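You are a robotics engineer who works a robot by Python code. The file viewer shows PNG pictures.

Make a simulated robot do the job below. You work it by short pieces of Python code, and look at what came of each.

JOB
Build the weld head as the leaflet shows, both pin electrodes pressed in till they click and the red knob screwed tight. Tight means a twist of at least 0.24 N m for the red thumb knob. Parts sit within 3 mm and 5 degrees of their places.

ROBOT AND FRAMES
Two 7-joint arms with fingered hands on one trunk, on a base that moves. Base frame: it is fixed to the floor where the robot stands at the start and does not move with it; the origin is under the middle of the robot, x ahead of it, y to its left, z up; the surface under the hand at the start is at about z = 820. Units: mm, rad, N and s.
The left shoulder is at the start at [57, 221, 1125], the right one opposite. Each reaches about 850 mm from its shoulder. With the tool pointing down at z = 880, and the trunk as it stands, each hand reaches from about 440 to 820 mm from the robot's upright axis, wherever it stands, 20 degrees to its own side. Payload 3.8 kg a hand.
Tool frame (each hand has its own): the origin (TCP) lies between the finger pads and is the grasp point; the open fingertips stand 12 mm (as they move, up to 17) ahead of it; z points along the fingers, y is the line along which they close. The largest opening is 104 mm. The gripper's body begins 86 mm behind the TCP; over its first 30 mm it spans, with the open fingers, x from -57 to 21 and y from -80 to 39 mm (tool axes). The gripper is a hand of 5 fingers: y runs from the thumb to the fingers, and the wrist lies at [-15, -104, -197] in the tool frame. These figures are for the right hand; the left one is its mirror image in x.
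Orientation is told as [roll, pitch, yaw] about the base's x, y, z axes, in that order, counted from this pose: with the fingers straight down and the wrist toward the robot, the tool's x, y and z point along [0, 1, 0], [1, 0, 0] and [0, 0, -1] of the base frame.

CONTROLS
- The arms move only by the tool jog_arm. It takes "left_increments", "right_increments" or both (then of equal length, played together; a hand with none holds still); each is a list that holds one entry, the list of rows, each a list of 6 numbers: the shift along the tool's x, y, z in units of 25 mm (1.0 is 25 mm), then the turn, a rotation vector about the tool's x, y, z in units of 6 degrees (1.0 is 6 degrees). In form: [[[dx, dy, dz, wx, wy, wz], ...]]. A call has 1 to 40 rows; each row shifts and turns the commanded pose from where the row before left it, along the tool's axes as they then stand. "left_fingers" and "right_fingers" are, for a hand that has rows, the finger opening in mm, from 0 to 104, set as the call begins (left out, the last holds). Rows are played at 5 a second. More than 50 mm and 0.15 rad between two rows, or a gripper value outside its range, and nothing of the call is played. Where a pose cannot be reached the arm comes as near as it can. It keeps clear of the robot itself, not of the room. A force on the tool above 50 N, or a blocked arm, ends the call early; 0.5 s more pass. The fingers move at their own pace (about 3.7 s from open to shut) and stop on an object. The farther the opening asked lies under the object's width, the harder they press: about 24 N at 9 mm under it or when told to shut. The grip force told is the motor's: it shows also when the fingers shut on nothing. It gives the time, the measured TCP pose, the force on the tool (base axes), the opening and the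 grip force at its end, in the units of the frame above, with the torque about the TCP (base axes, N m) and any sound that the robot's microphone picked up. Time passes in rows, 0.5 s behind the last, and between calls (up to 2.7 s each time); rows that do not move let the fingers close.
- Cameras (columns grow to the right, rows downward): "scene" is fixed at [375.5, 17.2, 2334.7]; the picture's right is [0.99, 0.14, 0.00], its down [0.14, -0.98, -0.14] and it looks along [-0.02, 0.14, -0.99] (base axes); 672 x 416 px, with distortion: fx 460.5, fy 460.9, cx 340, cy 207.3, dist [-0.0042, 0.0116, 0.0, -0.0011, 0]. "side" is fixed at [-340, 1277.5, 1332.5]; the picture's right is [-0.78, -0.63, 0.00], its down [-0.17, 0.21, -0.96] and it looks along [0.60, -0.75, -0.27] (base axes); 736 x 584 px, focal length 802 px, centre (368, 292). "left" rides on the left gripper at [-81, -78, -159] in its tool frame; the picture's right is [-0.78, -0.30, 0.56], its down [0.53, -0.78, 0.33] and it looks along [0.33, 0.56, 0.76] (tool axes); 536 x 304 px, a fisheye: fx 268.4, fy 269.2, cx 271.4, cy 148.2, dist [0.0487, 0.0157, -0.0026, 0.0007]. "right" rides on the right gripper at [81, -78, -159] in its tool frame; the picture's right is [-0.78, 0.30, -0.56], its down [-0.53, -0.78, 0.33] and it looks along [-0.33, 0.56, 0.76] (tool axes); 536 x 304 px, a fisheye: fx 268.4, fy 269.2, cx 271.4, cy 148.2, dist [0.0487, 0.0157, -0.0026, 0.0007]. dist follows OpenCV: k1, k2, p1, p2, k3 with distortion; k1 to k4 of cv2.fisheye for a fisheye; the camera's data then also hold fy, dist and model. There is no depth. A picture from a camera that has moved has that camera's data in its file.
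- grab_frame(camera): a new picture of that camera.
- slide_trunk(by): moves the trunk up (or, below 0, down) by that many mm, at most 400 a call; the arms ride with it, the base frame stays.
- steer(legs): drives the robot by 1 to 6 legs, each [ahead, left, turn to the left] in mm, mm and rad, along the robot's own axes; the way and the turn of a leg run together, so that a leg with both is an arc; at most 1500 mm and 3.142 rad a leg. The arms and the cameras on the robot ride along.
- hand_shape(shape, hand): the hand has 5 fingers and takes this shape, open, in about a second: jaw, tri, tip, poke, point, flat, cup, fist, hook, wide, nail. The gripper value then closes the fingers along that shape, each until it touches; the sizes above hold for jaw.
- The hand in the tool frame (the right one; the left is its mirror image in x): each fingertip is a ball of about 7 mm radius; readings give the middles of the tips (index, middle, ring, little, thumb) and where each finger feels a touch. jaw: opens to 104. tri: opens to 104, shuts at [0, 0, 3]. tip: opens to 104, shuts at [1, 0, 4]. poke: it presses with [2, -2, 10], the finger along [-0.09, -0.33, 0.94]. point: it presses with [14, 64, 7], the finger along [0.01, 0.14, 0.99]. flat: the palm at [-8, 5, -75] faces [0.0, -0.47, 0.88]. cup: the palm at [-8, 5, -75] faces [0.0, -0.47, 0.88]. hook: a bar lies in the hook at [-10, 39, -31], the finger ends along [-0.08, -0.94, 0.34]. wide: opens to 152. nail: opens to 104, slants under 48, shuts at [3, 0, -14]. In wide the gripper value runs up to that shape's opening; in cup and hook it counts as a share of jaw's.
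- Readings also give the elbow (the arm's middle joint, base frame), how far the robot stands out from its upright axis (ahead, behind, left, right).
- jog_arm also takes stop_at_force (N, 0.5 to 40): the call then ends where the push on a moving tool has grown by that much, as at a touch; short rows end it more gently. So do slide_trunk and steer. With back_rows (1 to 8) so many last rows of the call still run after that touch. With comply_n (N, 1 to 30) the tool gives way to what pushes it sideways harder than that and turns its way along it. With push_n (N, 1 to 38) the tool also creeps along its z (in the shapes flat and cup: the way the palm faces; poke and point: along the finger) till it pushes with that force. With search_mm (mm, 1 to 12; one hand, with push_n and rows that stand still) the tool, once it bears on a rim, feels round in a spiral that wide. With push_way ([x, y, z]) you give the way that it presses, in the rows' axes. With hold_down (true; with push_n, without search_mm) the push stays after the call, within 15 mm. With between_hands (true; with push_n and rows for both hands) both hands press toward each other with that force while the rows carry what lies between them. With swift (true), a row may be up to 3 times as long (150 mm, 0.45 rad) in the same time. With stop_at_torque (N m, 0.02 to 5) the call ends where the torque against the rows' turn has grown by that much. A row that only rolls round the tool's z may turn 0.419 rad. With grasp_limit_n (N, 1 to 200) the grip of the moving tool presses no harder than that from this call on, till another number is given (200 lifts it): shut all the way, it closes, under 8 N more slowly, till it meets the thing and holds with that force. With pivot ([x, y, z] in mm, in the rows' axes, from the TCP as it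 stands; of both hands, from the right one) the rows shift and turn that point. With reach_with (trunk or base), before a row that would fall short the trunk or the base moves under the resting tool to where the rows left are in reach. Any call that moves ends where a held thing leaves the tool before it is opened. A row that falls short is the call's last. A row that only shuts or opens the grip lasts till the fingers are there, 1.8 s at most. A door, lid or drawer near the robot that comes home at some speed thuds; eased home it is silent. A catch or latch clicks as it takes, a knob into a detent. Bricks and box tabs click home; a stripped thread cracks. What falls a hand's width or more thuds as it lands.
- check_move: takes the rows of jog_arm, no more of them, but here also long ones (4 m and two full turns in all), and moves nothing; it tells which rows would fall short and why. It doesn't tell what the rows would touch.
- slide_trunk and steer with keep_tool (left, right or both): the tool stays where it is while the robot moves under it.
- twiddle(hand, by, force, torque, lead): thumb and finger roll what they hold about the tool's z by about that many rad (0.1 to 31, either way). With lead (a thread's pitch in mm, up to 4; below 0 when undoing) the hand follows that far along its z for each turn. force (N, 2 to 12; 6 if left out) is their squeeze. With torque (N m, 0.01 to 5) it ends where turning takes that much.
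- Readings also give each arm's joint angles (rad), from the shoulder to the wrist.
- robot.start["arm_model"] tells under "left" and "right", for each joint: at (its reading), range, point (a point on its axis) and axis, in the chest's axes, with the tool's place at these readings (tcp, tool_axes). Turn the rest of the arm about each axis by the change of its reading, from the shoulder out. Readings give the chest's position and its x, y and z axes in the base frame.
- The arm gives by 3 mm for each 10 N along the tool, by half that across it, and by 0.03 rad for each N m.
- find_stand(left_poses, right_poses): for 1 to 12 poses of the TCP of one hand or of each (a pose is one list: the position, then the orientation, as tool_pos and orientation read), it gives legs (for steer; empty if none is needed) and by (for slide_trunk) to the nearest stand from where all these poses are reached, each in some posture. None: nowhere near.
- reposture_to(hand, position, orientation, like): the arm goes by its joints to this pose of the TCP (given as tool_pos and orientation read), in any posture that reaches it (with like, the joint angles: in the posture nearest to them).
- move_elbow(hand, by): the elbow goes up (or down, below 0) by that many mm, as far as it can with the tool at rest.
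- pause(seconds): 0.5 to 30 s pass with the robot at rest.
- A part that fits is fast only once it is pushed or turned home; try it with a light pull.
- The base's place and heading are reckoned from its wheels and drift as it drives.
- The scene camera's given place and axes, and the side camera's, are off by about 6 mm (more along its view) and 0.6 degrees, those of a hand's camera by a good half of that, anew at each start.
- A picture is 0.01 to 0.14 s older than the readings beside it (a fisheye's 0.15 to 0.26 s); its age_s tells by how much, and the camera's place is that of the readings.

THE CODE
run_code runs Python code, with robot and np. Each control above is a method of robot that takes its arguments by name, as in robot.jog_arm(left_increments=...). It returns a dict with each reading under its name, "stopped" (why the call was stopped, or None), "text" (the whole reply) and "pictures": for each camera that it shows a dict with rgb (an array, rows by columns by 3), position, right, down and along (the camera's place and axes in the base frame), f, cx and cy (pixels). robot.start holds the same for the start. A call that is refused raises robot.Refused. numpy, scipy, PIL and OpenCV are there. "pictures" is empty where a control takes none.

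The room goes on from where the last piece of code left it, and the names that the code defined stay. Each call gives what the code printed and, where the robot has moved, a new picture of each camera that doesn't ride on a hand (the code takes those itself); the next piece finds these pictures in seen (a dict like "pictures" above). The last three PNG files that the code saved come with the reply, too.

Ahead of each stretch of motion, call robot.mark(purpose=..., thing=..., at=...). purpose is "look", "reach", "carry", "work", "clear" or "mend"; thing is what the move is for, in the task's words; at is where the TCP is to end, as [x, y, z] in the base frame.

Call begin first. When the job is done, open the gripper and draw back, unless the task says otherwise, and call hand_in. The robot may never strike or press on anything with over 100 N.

Request:
begin()

```text
The code runs in /workdir/runs/start0.
time_s: 0.0
left_tool_pos: [333.6, 493.7, 1076.4]
left_orientation: [-0.001, 0.001, 0.002]
left_wrist_force: [0.1, -0.4, 0.4]
left_wrist_torque: [0.02, 0.03, -0.01]
left_grip_width: 103.5
left_gripper_force: 0.1
left_shape: jaw
left_fingertips: [[-6.5, 58.0, 3.1], [11.2, 59.0, 4.8], [27.3, 60.4, 0.0], [42.8, 57.5, -19.2], [-0.3, -58.9, 2.7]]
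left_joint angles: [-0.021, 1.042, 1.131, 2.079, 1.363, -1.927, 0.024]
left_elbow: [48.2, 487.5, 1001.5]
right_tool_pos: [362.5, 43.0, 1147.6]
right_orientation: [0.0, 0.001, 0.002]
right_wrist_force: [-0.8, 0.9, 0.7]
right_wrist_torque: [-0.02, 0.01, -0.03]
right_grip_width: 103.8
right_gripper_force: 0.2
right_shape: jaw
right_fingertips: [[6.7, 57.6, 4.1], [-10.9, 58.9, 4.3], [-28.5, 58.8, 0.2], [-42.5, 57.0, -18.9], [0.5, -58.8, 1.6]]
right_joint angles: [2.066, 0.269, -1.134, 1.99, -1.726, 2.005, -1.522]
right_elbow: [327.0, -274.2, 1232.6]
trunk travel left (down, up): [-205.0, 251.0]
robot x, y, heading: [0.1, 1.5, 0.0]
stands out: [438.0, 316.0, 556.0, 339.0]
chest position: [17.6, 0.8, 1132.0]
chest axes: [[0.9862, 0.0, -0.1654], [0.0, 1.0, -0.0001], [0.1654, 0.0001, 0.9862]]
at 0 s; pictures: scene, side
```

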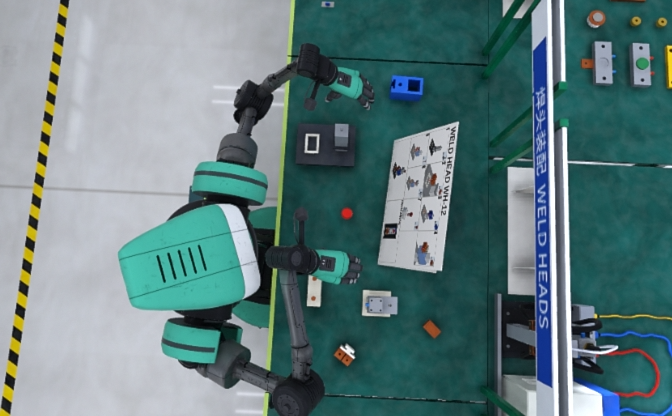

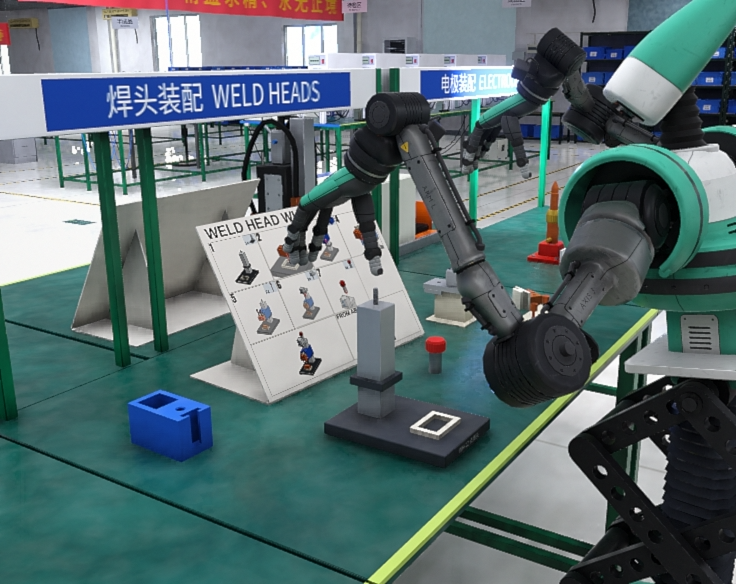

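```python
import numpy as np, cv2
from PIL import Image
print(robot.start.keys())
print(robot.start['arm_model'])
def save(a,name,s=1):
    im=Image.fromarray(a)
    if s!=1: im=im.resize((int(im.width*s),int(im.height*s)),Image.LANCZOS)
    im.save(name)
fl=robot.grab_frame(camera='left'); fr=robot.grab_frame(camera='right')
print(fl.keys())
for k,v in fl['pictures']['left'].items():
    if k!='rgb': print(k,v)
save(fl['pictures']['left']['rgb'],'l.png',2)
save(fr['pictures']['right']['rgb'],'r.png',2)
sc=robot.start['pictures']['scene']
save(sc['rgb'][40:400,270:500],'sc.png',4)
```

```text
dict_keys(['stopped', 'text', 'time_s', 'left_tool_pos', 'left_orientation', 'left_wrist_force', 'left_wrist_torque', 'left_grip_width', 'left_gripper_force', 'left_shape', 'left_fingertips', 'left_joint angles', 'left_elbow', 'right_tool_pos', 'right_orientation', 'right_wrist_force', 'right_wrist_torque', 'right_grip_width', 'right_gripper_force', 'right_shape', 'right_fingertips', 'right_joint angles', 'right_elbow', 'trunk travel left (down, up)', 'robot x, y, heading', 'stands out', 'chest position', 'chest axes', 'pictures', 'arm_model'])
{'left': {'at': [-0.02042, 1.04283, 1.13045, 2.07904, 1.36293, -1.92754, 0.02374], 'range': [[-1.15192, 2.96706], [-0.40143, 2.56563], [-2.56563, 2.56563], [0.03491, 2.51327], [-2.86234, 2.86234], [-2.00713, 2.00713], [-3.00197, 3.00197]], 'point': [[39.7, 151.9, 0.2], [39.7, 220.9, 0.3], [38.8, 296.6, -43.9], [49.8, 486.7, -124.0], [97.0, 513.2, -29.3], [184.2, 508.3, 175.9], [224.1, 508.3, 138.1]], 'axis': [[0.0, -1.0, -0.0001], [0.9998, 0.0, -0.0203], [0.0102, -0.8639, 0.5036], [0.897, -0.2147, -0.3865], [-0.3911, 0.0223, -0.9201], [-0.0166, -0.9997, -0.0172], [-0.7257, 0.0002, 0.688]], 'slides': [False, False, False, False, False, False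, False], 'tcp': [319.8, 493.2, -1.3], 'tool_axes': [[0.0003, 1.0, 0.0], [0.9862, -0.0003, 0.1655], [0.1655, -0.0001, -0.9862]]}, 'right': {'at': [2.06647, 0.26861, -1.13394, 1.99055, -1.72613, 2.00538, -1.52158], 'range': [[-1.15192, 2.96706], [-0.40143, 2.56563], [-2.56563, 2.56563], [0.03491, 2.51327], [-2.86234, 2.86234], [-2.00713, 2.00713], [-3.00197, 3.00197]], 'point': [[39.7, -152.2, 0.2], [39.7, -221.3, 0.2], [114.0, -244.5, 40.4], [287.7, -272.9, 148.5], [275.4, -174.5, 193.8], [200.4, 27.5, 251.3], [240.3, 27.5, 213.4]], 'axis': [[0.0, -1.0, -0.0001], [0.4757, 0.0001, -0.8796], [0.848, -0.2655, 0.4586], [-0.5298, -0.4081, 0.7435], [-0.3363, 0.9059, 0.2576], [-0.6873, -0.0491, -0.7247], [0.7256, 0.0002, -0.6881]], 'slides': [False, False, False, False, False, False, False], 'tcp': [336.1, 42.6, 74.0], 'tool_axes': [[0.0, 1.0, 0.0002], [0.9862, 0.0, 0.1653], [0.1653, 0.0002, -0.9862]]}}
dict_keys(['stopped', 'text', 'taken', 'pictures'])
position [ 255.3  413.6 1235.7]
right [-0.297  -0.7762 -0.5561]
down [-0.7769  0.535  -0.3318]
along [ 0.5551  0.3335 -0.762 ]
f 268.4
cx 271.4
cy 148.2
fy 269.2
dist [ 0.0487  0.0157 -0.0026  0.0007]
model fisheye
age_s 0.192
at 0 s; pictures: l.png, r.png, sc.png
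```

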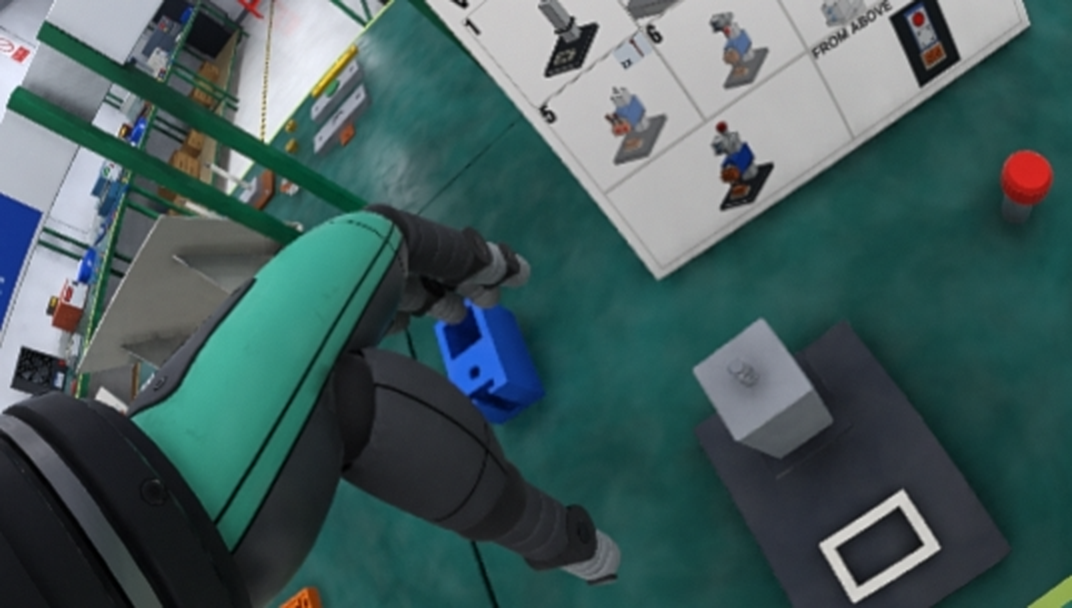

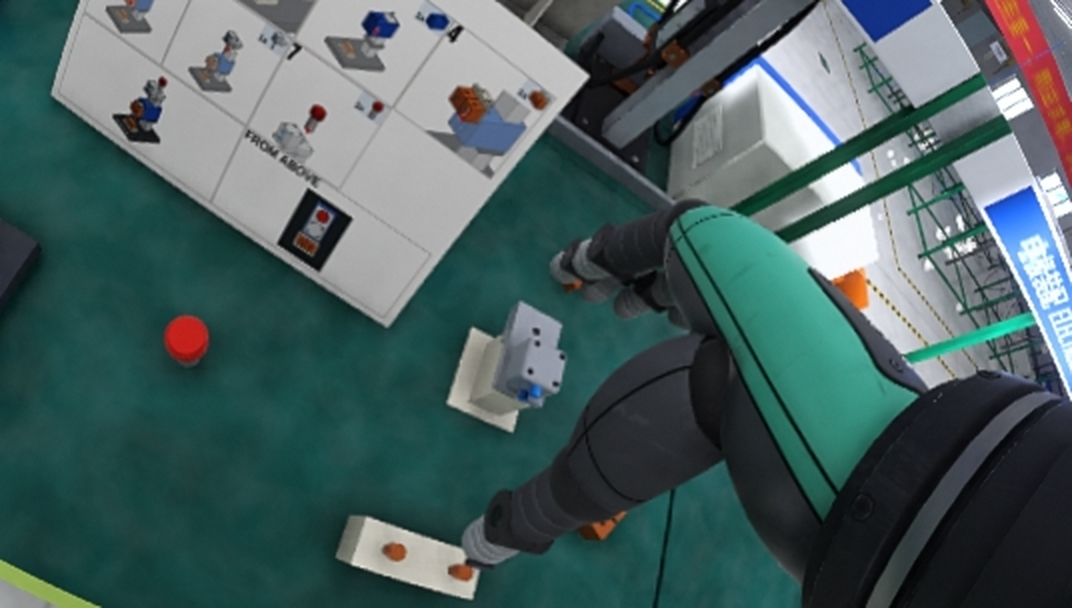

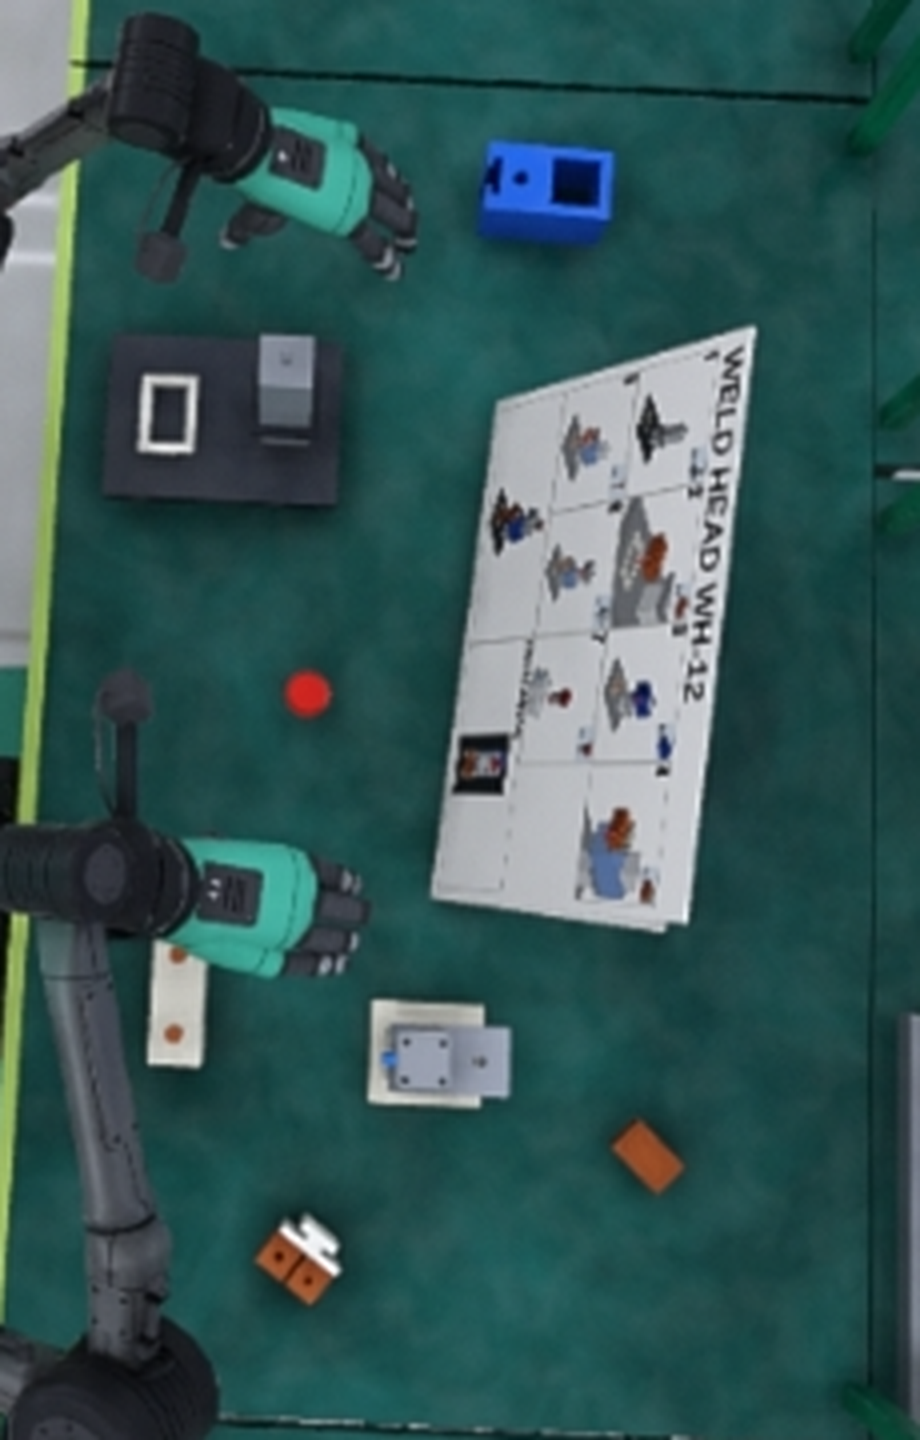

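```python
from scipy.spatial.transform import Rotation as Rot
def grab(cam,n=1):
    acc=None
    for i in range(n):
        p=robot.grab_frame(camera=cam)['pictures'][cam]
        a=p['rgb'].astype(np.float32)
        acc=a if acc is None else acc+a
    p=dict(p); p['rgb']=np.clip(acc/n+0.5,0,255).astype(np.uint8)
    return p
def camR(p): return np.array([p['right'],p['down'],p['along']],float)
def Kof(p): return np.array([[p['f'],0,p['cx']],[0,p.get('fy',p['f']),p['cy']],[0,0,1.]])
def proj(p,X):
    X=np.atleast_2d(np.array(X,float))
    c=(X-np.array(p['position']))@camR(p).T
    K=Kof(p)
    if p.get('model')=='fisheye':
        r=np.hypot(c[:,0],c[:,1]); th=np.arctan2(r,c[:,2]); k=p['dist']
        td=th*(1+k[0]*th**2+k[1]*th**4+k[2]*th**6+k[3]*th**8)
        s=td/np.maximum(r,1e-9)
        x=c[:,0]*s;y=c[:,1]*s
    else:
        x=c[:,0]/c[:,2];y=c[:,1]/c[:,2]
        if p.get('dist') is not None:
            k1,k2,p1,p2,k3=p['dist']; r2=x*x+y*y; g=1+k1*r2+k2*r2**2+k3*r2**3
            x,y=x*g+2*p1*x*y+p2*(r2+2*x*x), y*g+p1*(r2+2*y*y)+2*p2*x*y
    return np.stack([K[0,0]*x+K[0,2],K[1,1]*y+K[1,2]],1)
def ray(p,uv):
    uv=np.array(uv,float).reshape(-1,1,2); K=Kof(p)
    if p.get('model')=='fisheye':
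        n=cv2.fisheye.undistortPoints(uv,K,np.array(p['dist'],float))
    elif p.get('dist') is not None:
        n=cv2.undistortPoints(uv,K,np.array(p['dist'],float))
    else:
        n=(uv-K[:2,2])/np.array([K[0,0],K[1,1]])
    n=n.reshape(-1,2); d=np.c_[n,np.ones(len(n))]@np.linalg.inv(camR(p)).T
    return d/np.linalg.norm(d,axis=1,keepdims=True)
def onz(p,uv,z):
    d=ray(p,uv); o=np.array(p['position'],float)
    return o+d*((z-o[2])/d[:,2])[:,None]
def tri(*obs):
    A=np.zeros((3,3));b=np.zeros(3)
    for p,uv in obs:
        d=ray(p,uv)[0];o=np.array(p['position'],float);M=np.eye(3)-np.outer(d,d);A+=M;b+=M@o
    X=np.linalg.solve(A,b)
    return X,[np.round(proj(p,X)[0]-uv,1) for p,uv in obs]
S0=grab('scene',12);D0=grab('side',12);L0=grab('left',12);R0=grab('right',12)
for p in (S0,D0): print({k:v for k,v in p.items() if k!='rgb'})
def crop(p,x0,y0,x1,y1,s,name,grid=10,pts=None,lines=None):
    a=p['rgb'] if isinstance(p,dict) else p
    M=np.array([[s,0,-(x0-0.5)*s-0.5],[0,s,-(y0-0.5)*s-0.5]],float)
    im=cv2.warpAffine(a,M,(int((x1-x0)*s),int((y1-y0)*s)),flags=cv2.INTER_CUBIC)
    T=lambda u,v:(int(round((u-x0+0.5)*s-0.5)),int(round((v-y0+0.5)*s-0.5)))
    if grid:
        for u in range((x0//grid+1)*grid,x1,grid):
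            X,_=T(u,0);cv2.line(im,(X,0),(X,8),(255,255,0),1);cv2.putText(im,str(u),(X-12,20),0,0.4,(255,255,0),1)
        for v in range((y0//grid+1)*grid,y1,grid):
            _,Y=T(0,v);cv2.line(im,(0,Y),(8,Y),(255,255,0),1);cv2.putText(im,str(v),(10,Y+4),0,0.4,(255,255,0),1)
        for u in range((x0//grid+1)*grid,x1,grid):
            for v in range((y0//grid+1)*grid,y1,grid):
                cv2.circle(im,T(u,v),1,(255,255,0),-1)
    if pts is not None:
        for u,v in pts: cv2.drawMarker(im,T(u,v),(255,0,255),cv2.MARKER_CROSS,9,1)
    if lines is not None:
        for a_,b_ in lines: cv2.line(im,T(*a_),T(*b_),(255,0,255),1,cv2.LINE_AA)
    if name: Image.fromarray(im).save(name)
    return im
crop(D0,180,190,440,420,5,'a.png',20)
crop(R0,20,0,300,170,5,'b.png',20)
crop(L0,210,0,520,150,5,'c.png',20)
```

```text
{'position': array([ 375.5,   17.2, 2334.7]), 'right': array([0.9902, 0.1395, 0.    ]), 'down': array([ 0.1381, -0.9804, -0.1406]), 'along': array([-0.0196,  0.1393, -0.9901]), 'f': 460.5, 'cx': 340.0, 'cy': 207.3, 'fy': 460.9, 'dist': array([-0.0042,  0.0116,  0.    , -0.0011,  0.    ]), 'model': 'radial', 'age_s': 0.039}
{'position': array([-340. , 1277.5, 1332.5]), 'right': array([-0.778 , -0.6283,  0.    ]), 'down': array([-0.1709,  0.2116, -0.9623]), 'along': array([ 0.6046, -0.7487, -0.2719]), 'f': 802.3, 'cx': 368.0, 'cy': 292.0, 'age_s': 0.027}
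at 0 s; pictures: a.png, b.png, c.png
```

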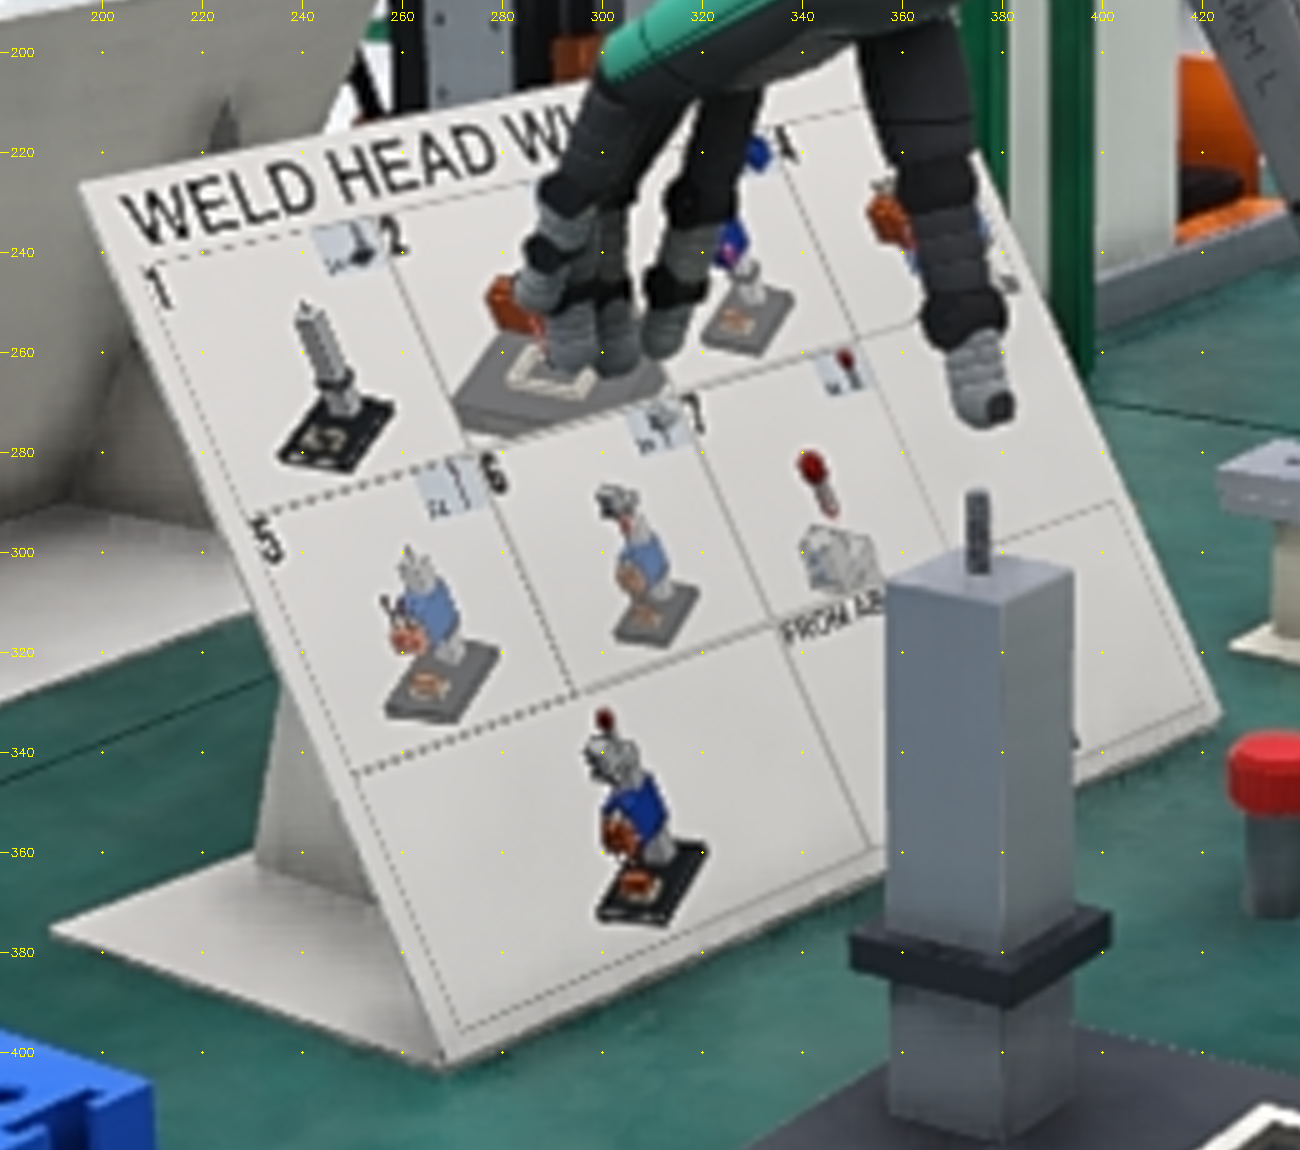

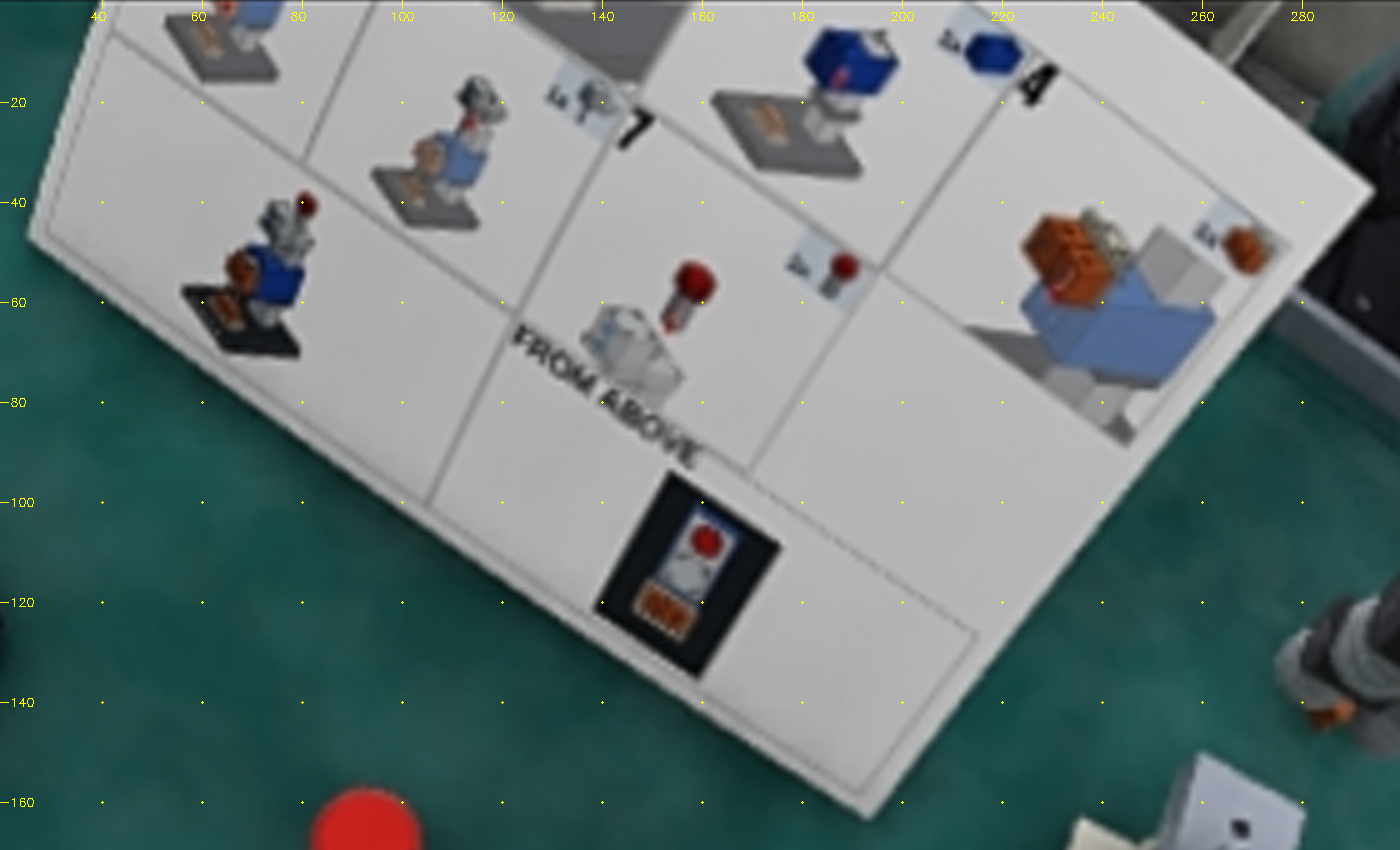

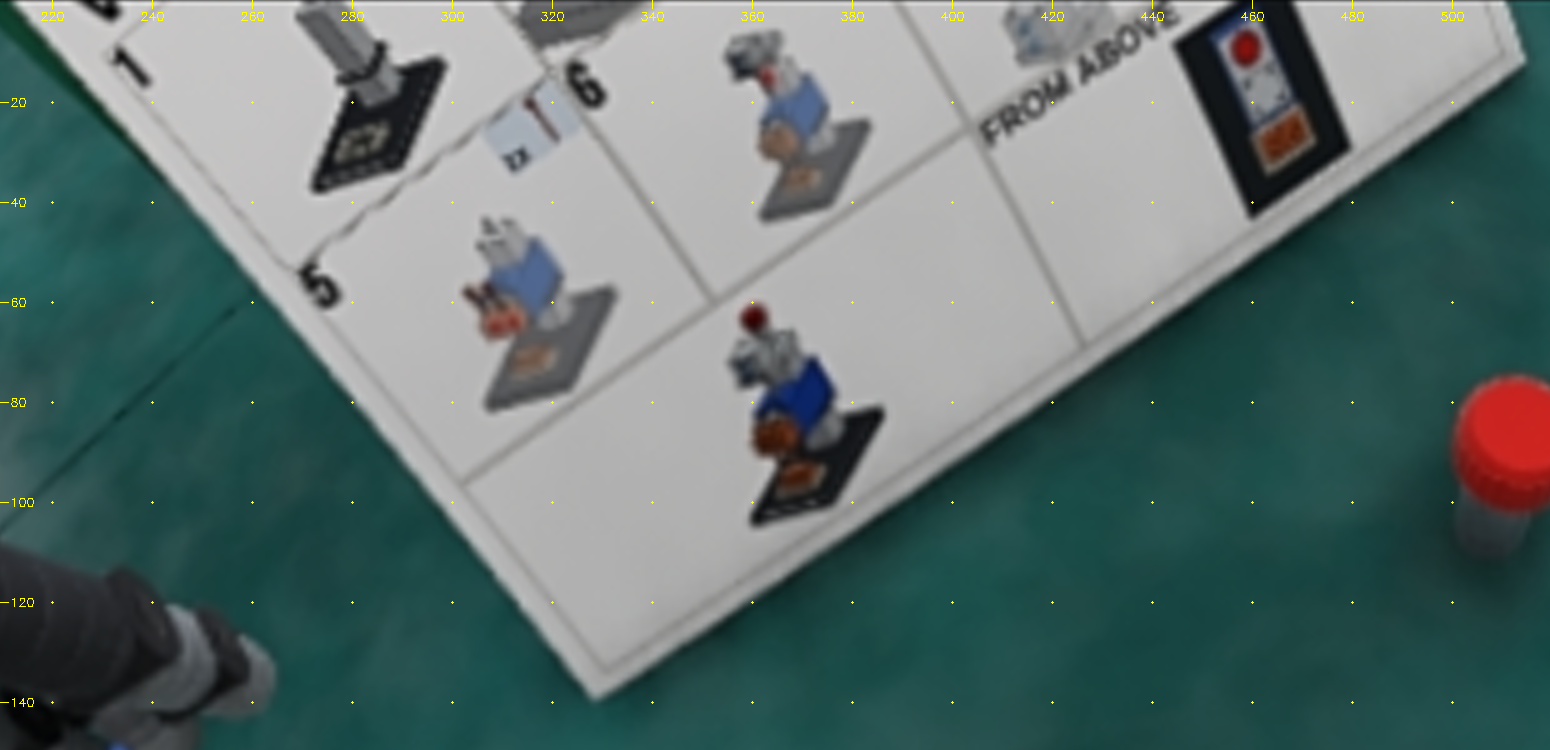

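```python
crop(D0,310,270,510,480,6,'a.png',10)
crop(D0,115,375,230,475,10,'b.png',10)
crop(D0,410,255,570,345,8,'c.png',10)
```

```text
at 0 s; pictures: a.png, b.png, c.png
```

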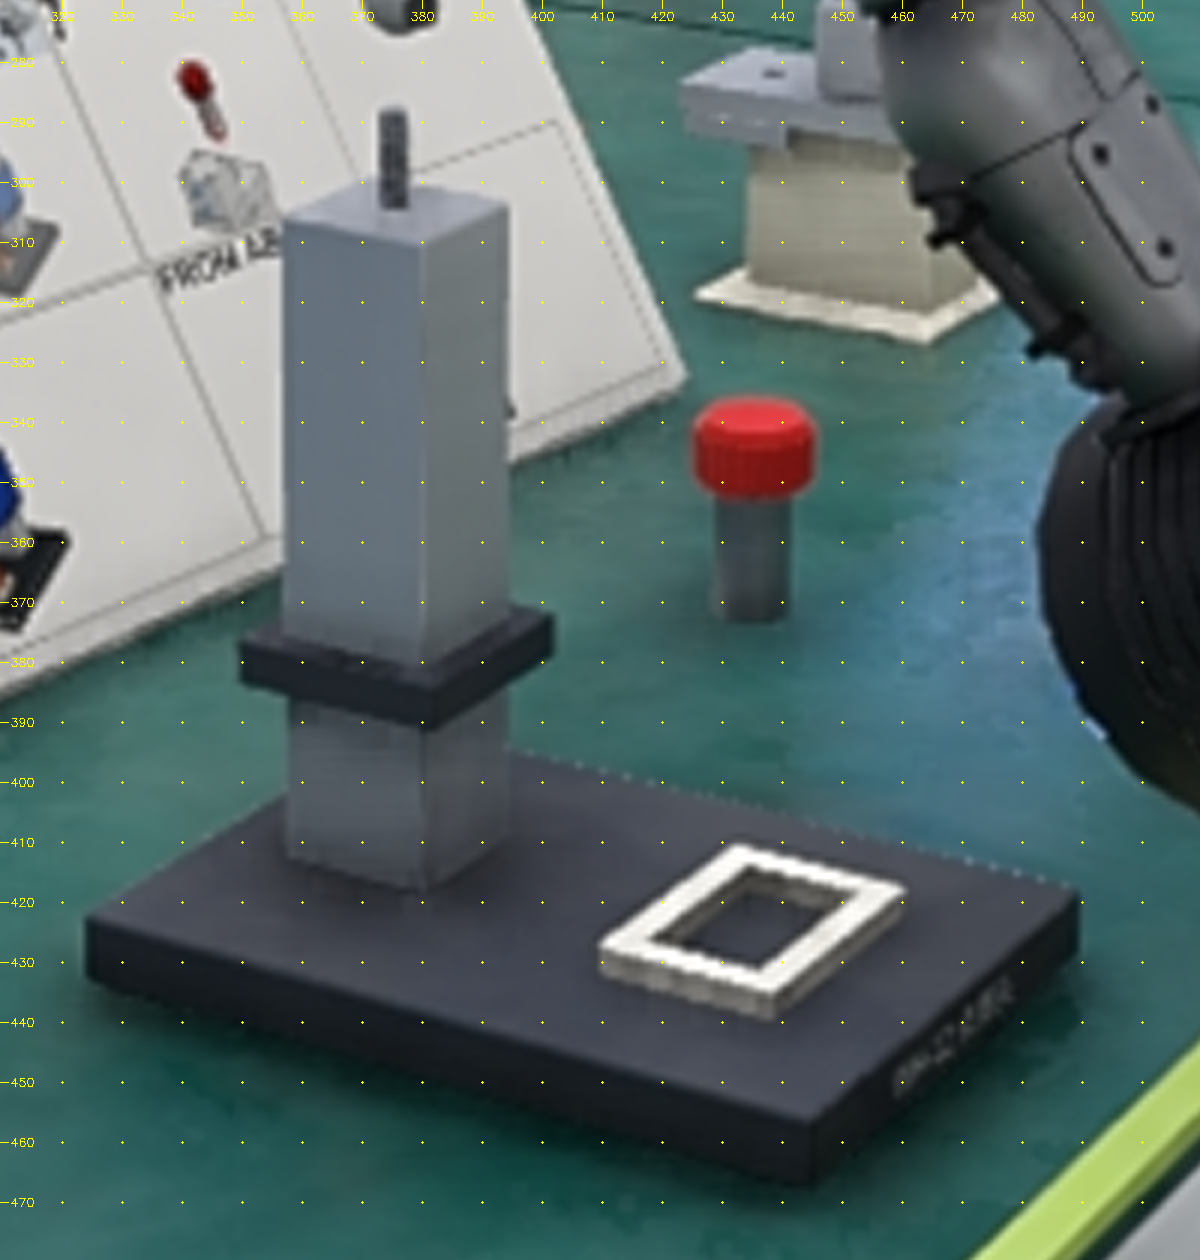

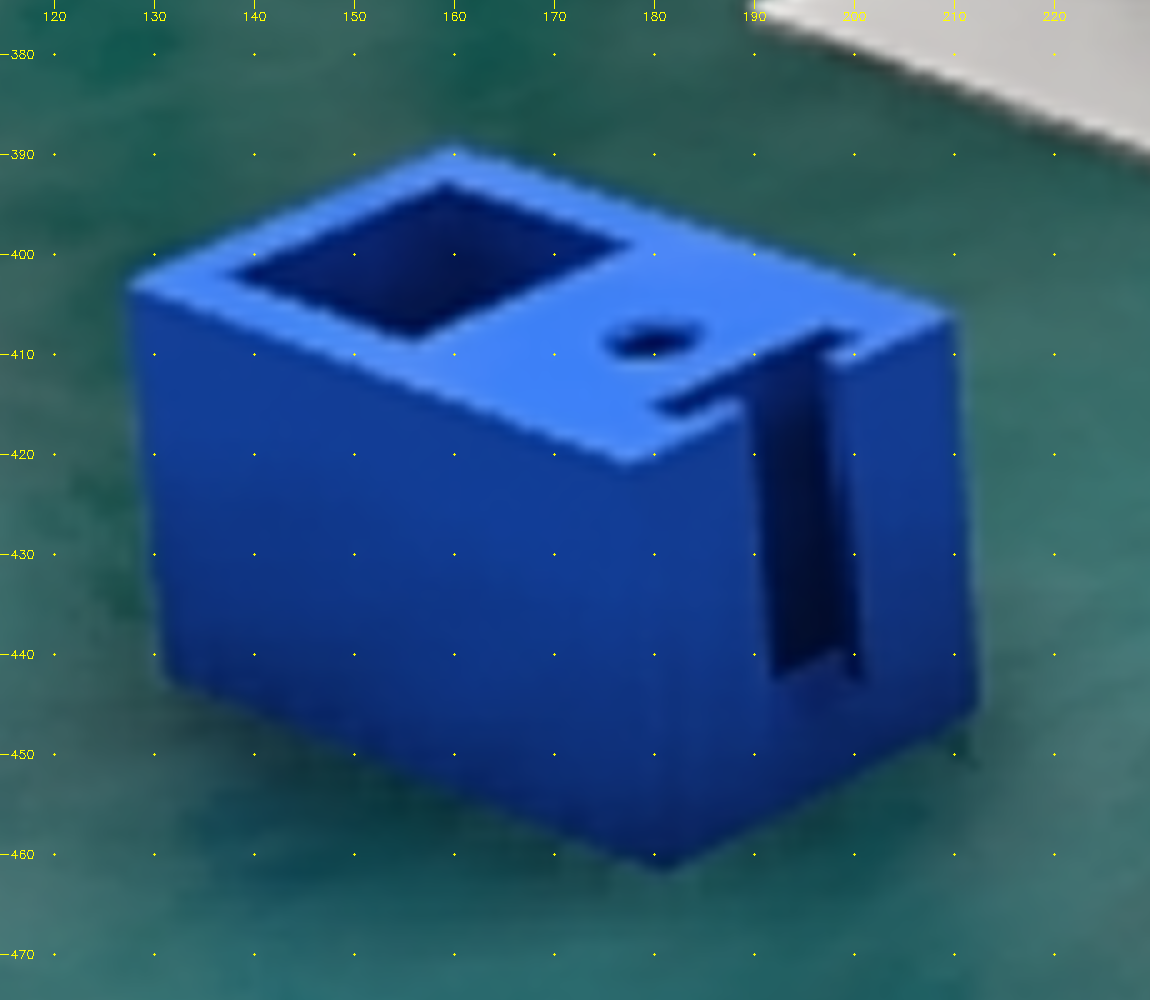

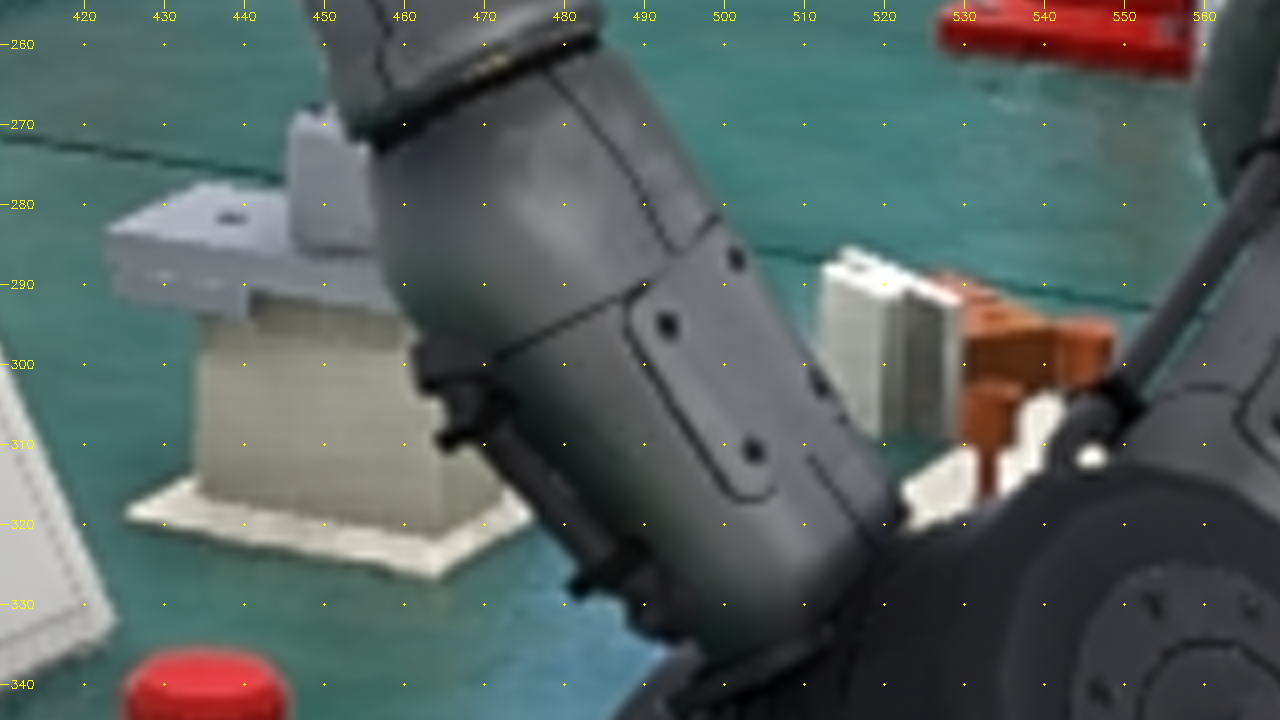

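```python
crop(S0,290,60,440,180,9,'a.png',10)
crop(S0,295,255,455,375,9,'b.png',10)
crop(L0,200,130,536,304,4.5,'c.png',10)
```

```text
at 0 s; pictures: a.png, b.png, c.png
```

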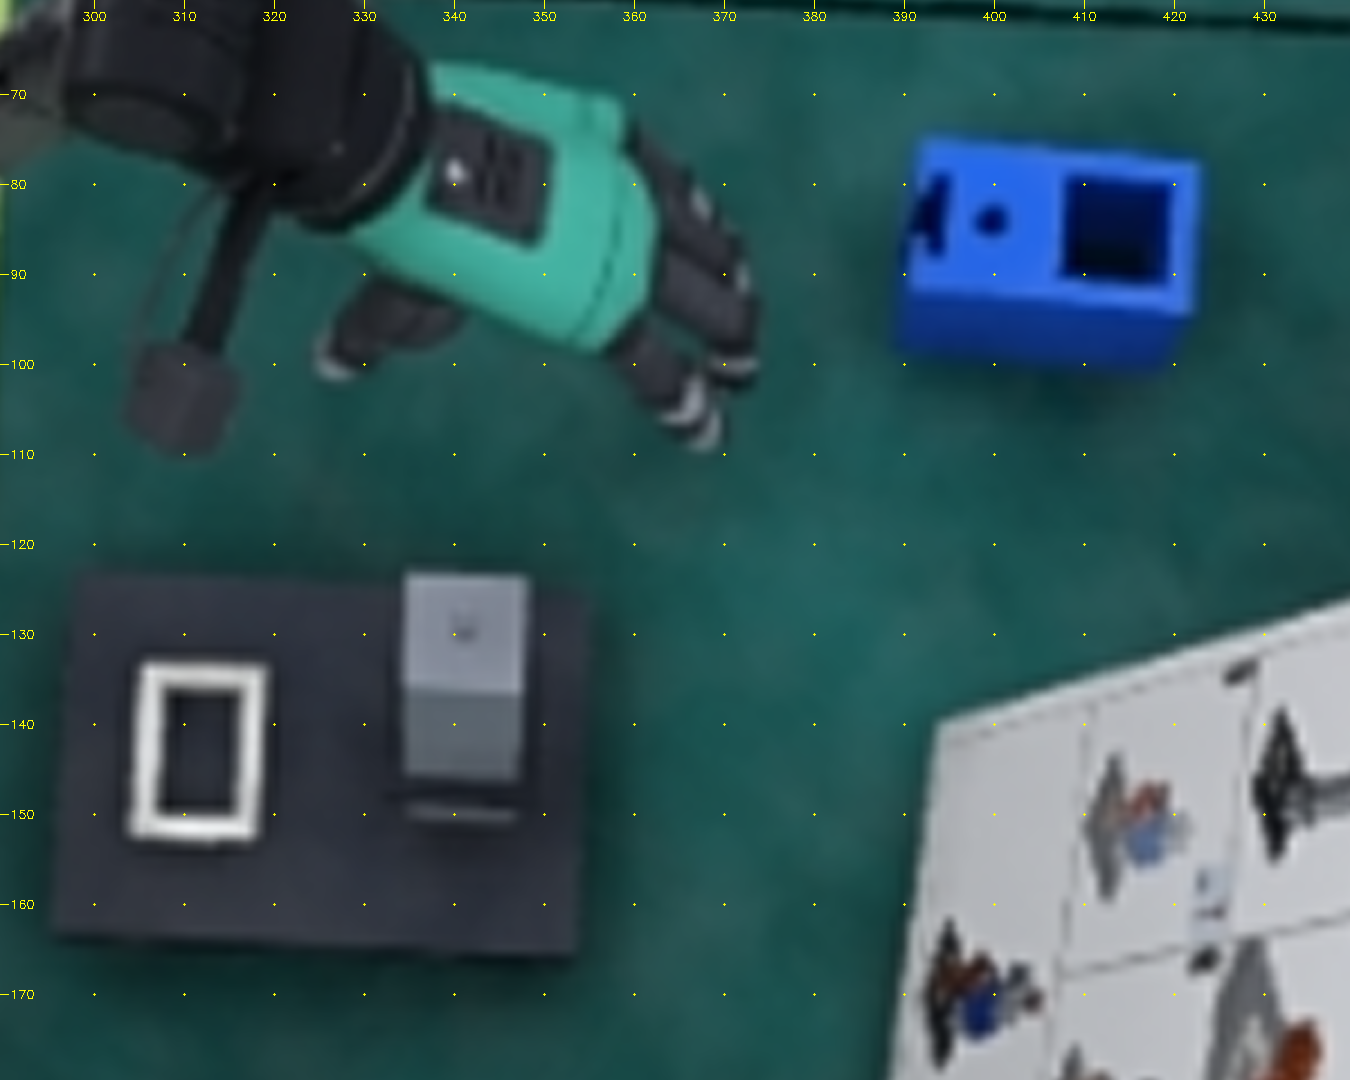

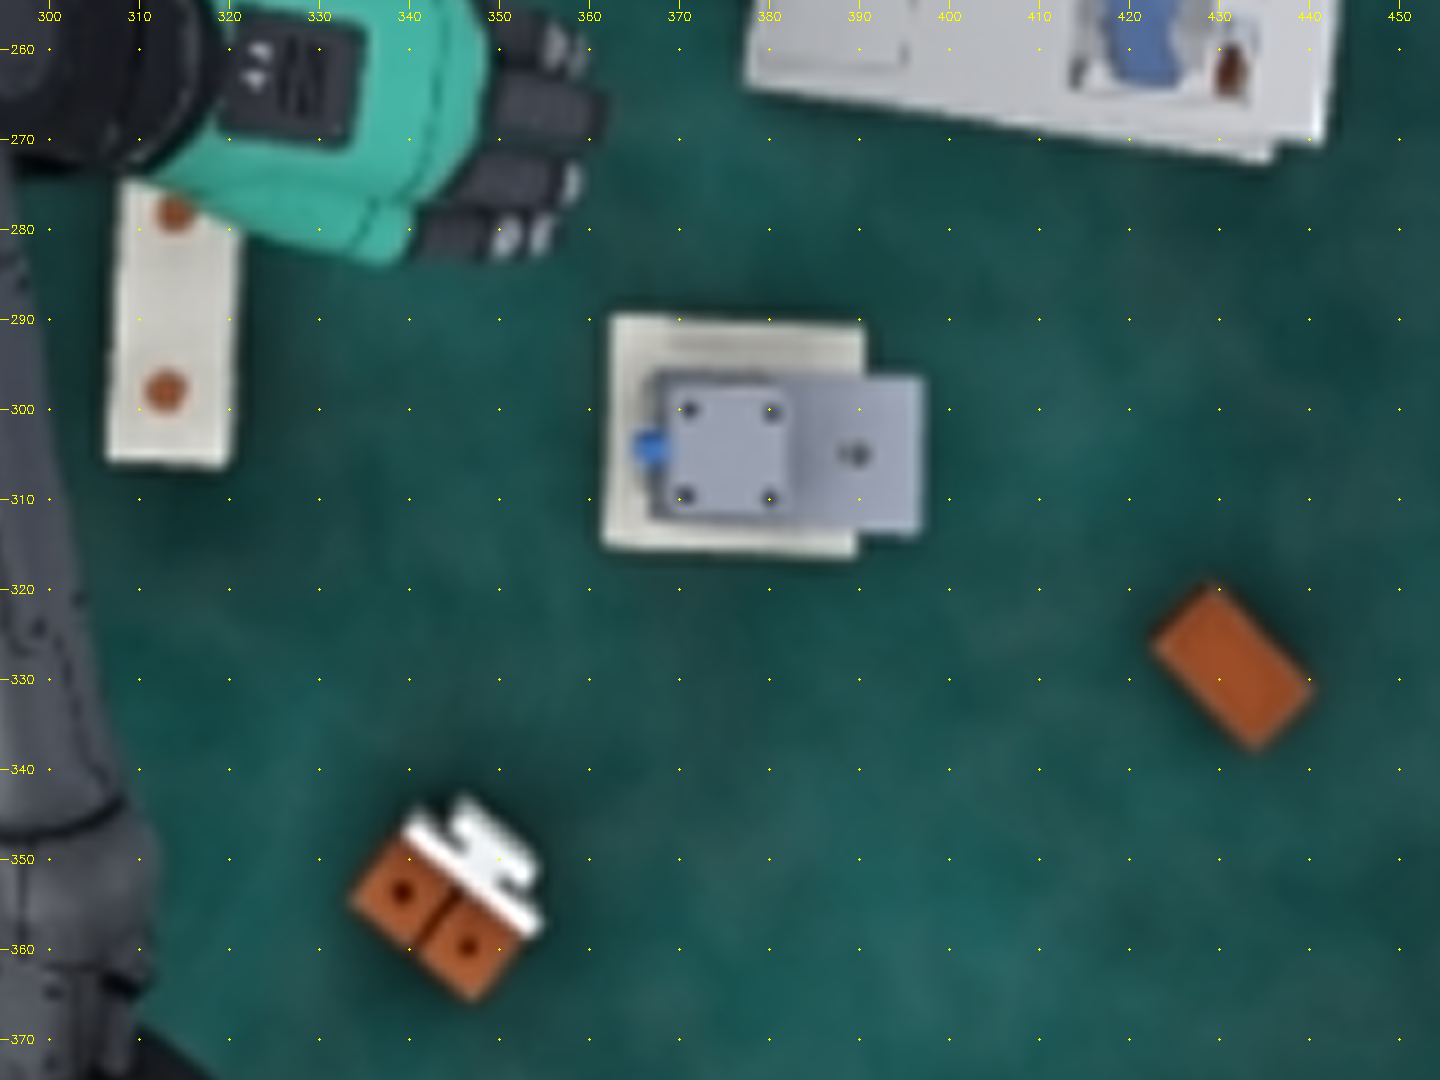

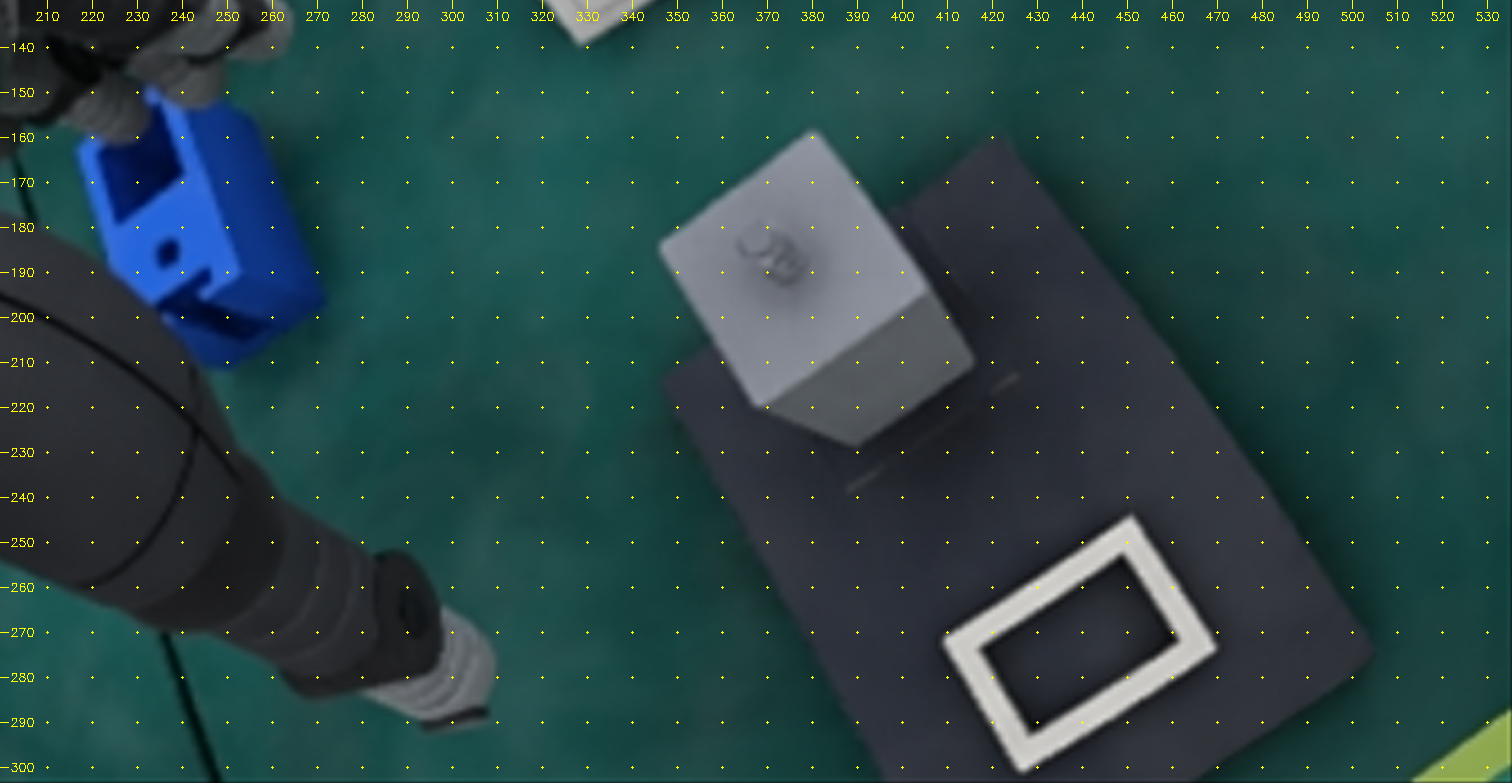

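```python
np.set_printoptions(precision=1,suppress=True,linewidth=150)
crop(R0,155,120,325,304,7,'a.png',10)
crop(R0,0,100,120,200,7,'b.png',10)
crop(S0,335,115,470,280,7,'c.png',10)
print('col top corners')
print(tri((S0,(334.5,123.2)),(D0,(380,310.3)),(L0,(367.5,220))))
print(tri((S0,(348.3,123.6)),(D0,(356.3,306.2)),(L0,(345.8,184))))
print(tri((S0,(347.8,136.6)),(L0,(380.3,158))))
print(tri((S0,(334.1,136.1)),(D0,(394.5,303.6)),(L0,(405.5,194.5))))
print('stud',tri((D0,(375.3,287.8)),(L0,(368,183.8))))
print('frame')
print(tri((S0,(305.2,133)),(D0,(438,435.5)),(L0,(426.7,301.5))))
print(tri((S0,(319.4,133.5)),(D0,(409,427.3)),(L0,(408.8,271.5))))
print(tri((S0,(318.1,153)),(D0,(432.5,410)),(L0,(451,243.8))))
print(tri((S0,(303.8,152.5)),(D0,(461,417.6)),(L0,(470.2,273.5))))
print('blue')
print(tri((S0,(391.8,74.8)),(D0,(177.3,421.2))))
print(tri((S0,(422.8,77.3)),(D0,(126.8,403.3)),(L0,(216.5,162.5))))
print(tri((S0,(422,94.4)),(D0,(160,388.8))))
print(tri((S0,(390.4,91.6)),(D0,(210.3,406.2)),(L0,(253,190.3))))
print(tri((S0,(388.7,98.3)),(D0,(212.8,445.3)),(L0,(272,196.5))))
```

```text
col top corners
(array([ 301. ,  453.4, 1011.4]), [array([ 1.2, -0.5]), array([2. , 0.1]), array([0.8, 1. ])])
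(array([ 340.4,  457.3, 1010.5]), [array([ 0.6, -0.2]), array([1.6, 0.3]), array([-0.5,  0.1])])
(array([ 343.4,  417.7, 1010.2]), [array([ 0.3, -0.4]), array([1.5, 0.1])])
(array([ 304.9,  415.1, 1010.8]), [array([ 1. , -0.8]), array([2.2, 0.5]), array([ 1.1, -0.5])])
stud (array([ 323.2,  437.4, 1035.4]), [array([1.2, 0.4]), array([-2.1, -1.1])])
frame
(array([200. , 456.3, 856.8]), [array([ 0.9, -0.2]), array([1.8, 0.2]), array([0.1, 0.6])])
(array([245.7, 460.9, 856.9]), [array([ 0.5, -0.2]), array([1.1, 0.1]), array([0.1, 0.2])])
(array([251.6, 395.7, 857.7]), [array([ 0.7, -0.5]), array([1.1, 0.3]), array([ 1. , -0.1])])
(array([206. , 391.2, 857.3]), [array([ 1.1, -0.6]), array([1.4, 0.4]), array([1.7, 0.6])])
blue
(array([456.2, 685.2, 885.4]), [array([ 0.3, -0.3]), array([1.1, 0.3])])
(array([559.2, 690.9, 884.2]), [array([ 0.3, -0.1]), array([0.8, 0.2]), array([-0.2,  0.2])])
(array([563.2, 631.8, 885.3]), [array([ 0.4, -0.3]), array([1. , 0.3])])
(array([459.4, 626.6, 885.5]), [array([ 0.5, -0.3]), array([1.3, 0.2]), array([-0. ,  0.3])])
(array([459.8, 626.3, 827.1]), [array([ 0.5, -0.2]), array([0.9, 0. ]), array([0.1, 0.4])])
at 0 s; pictures: a.png, b.png, c.png
```

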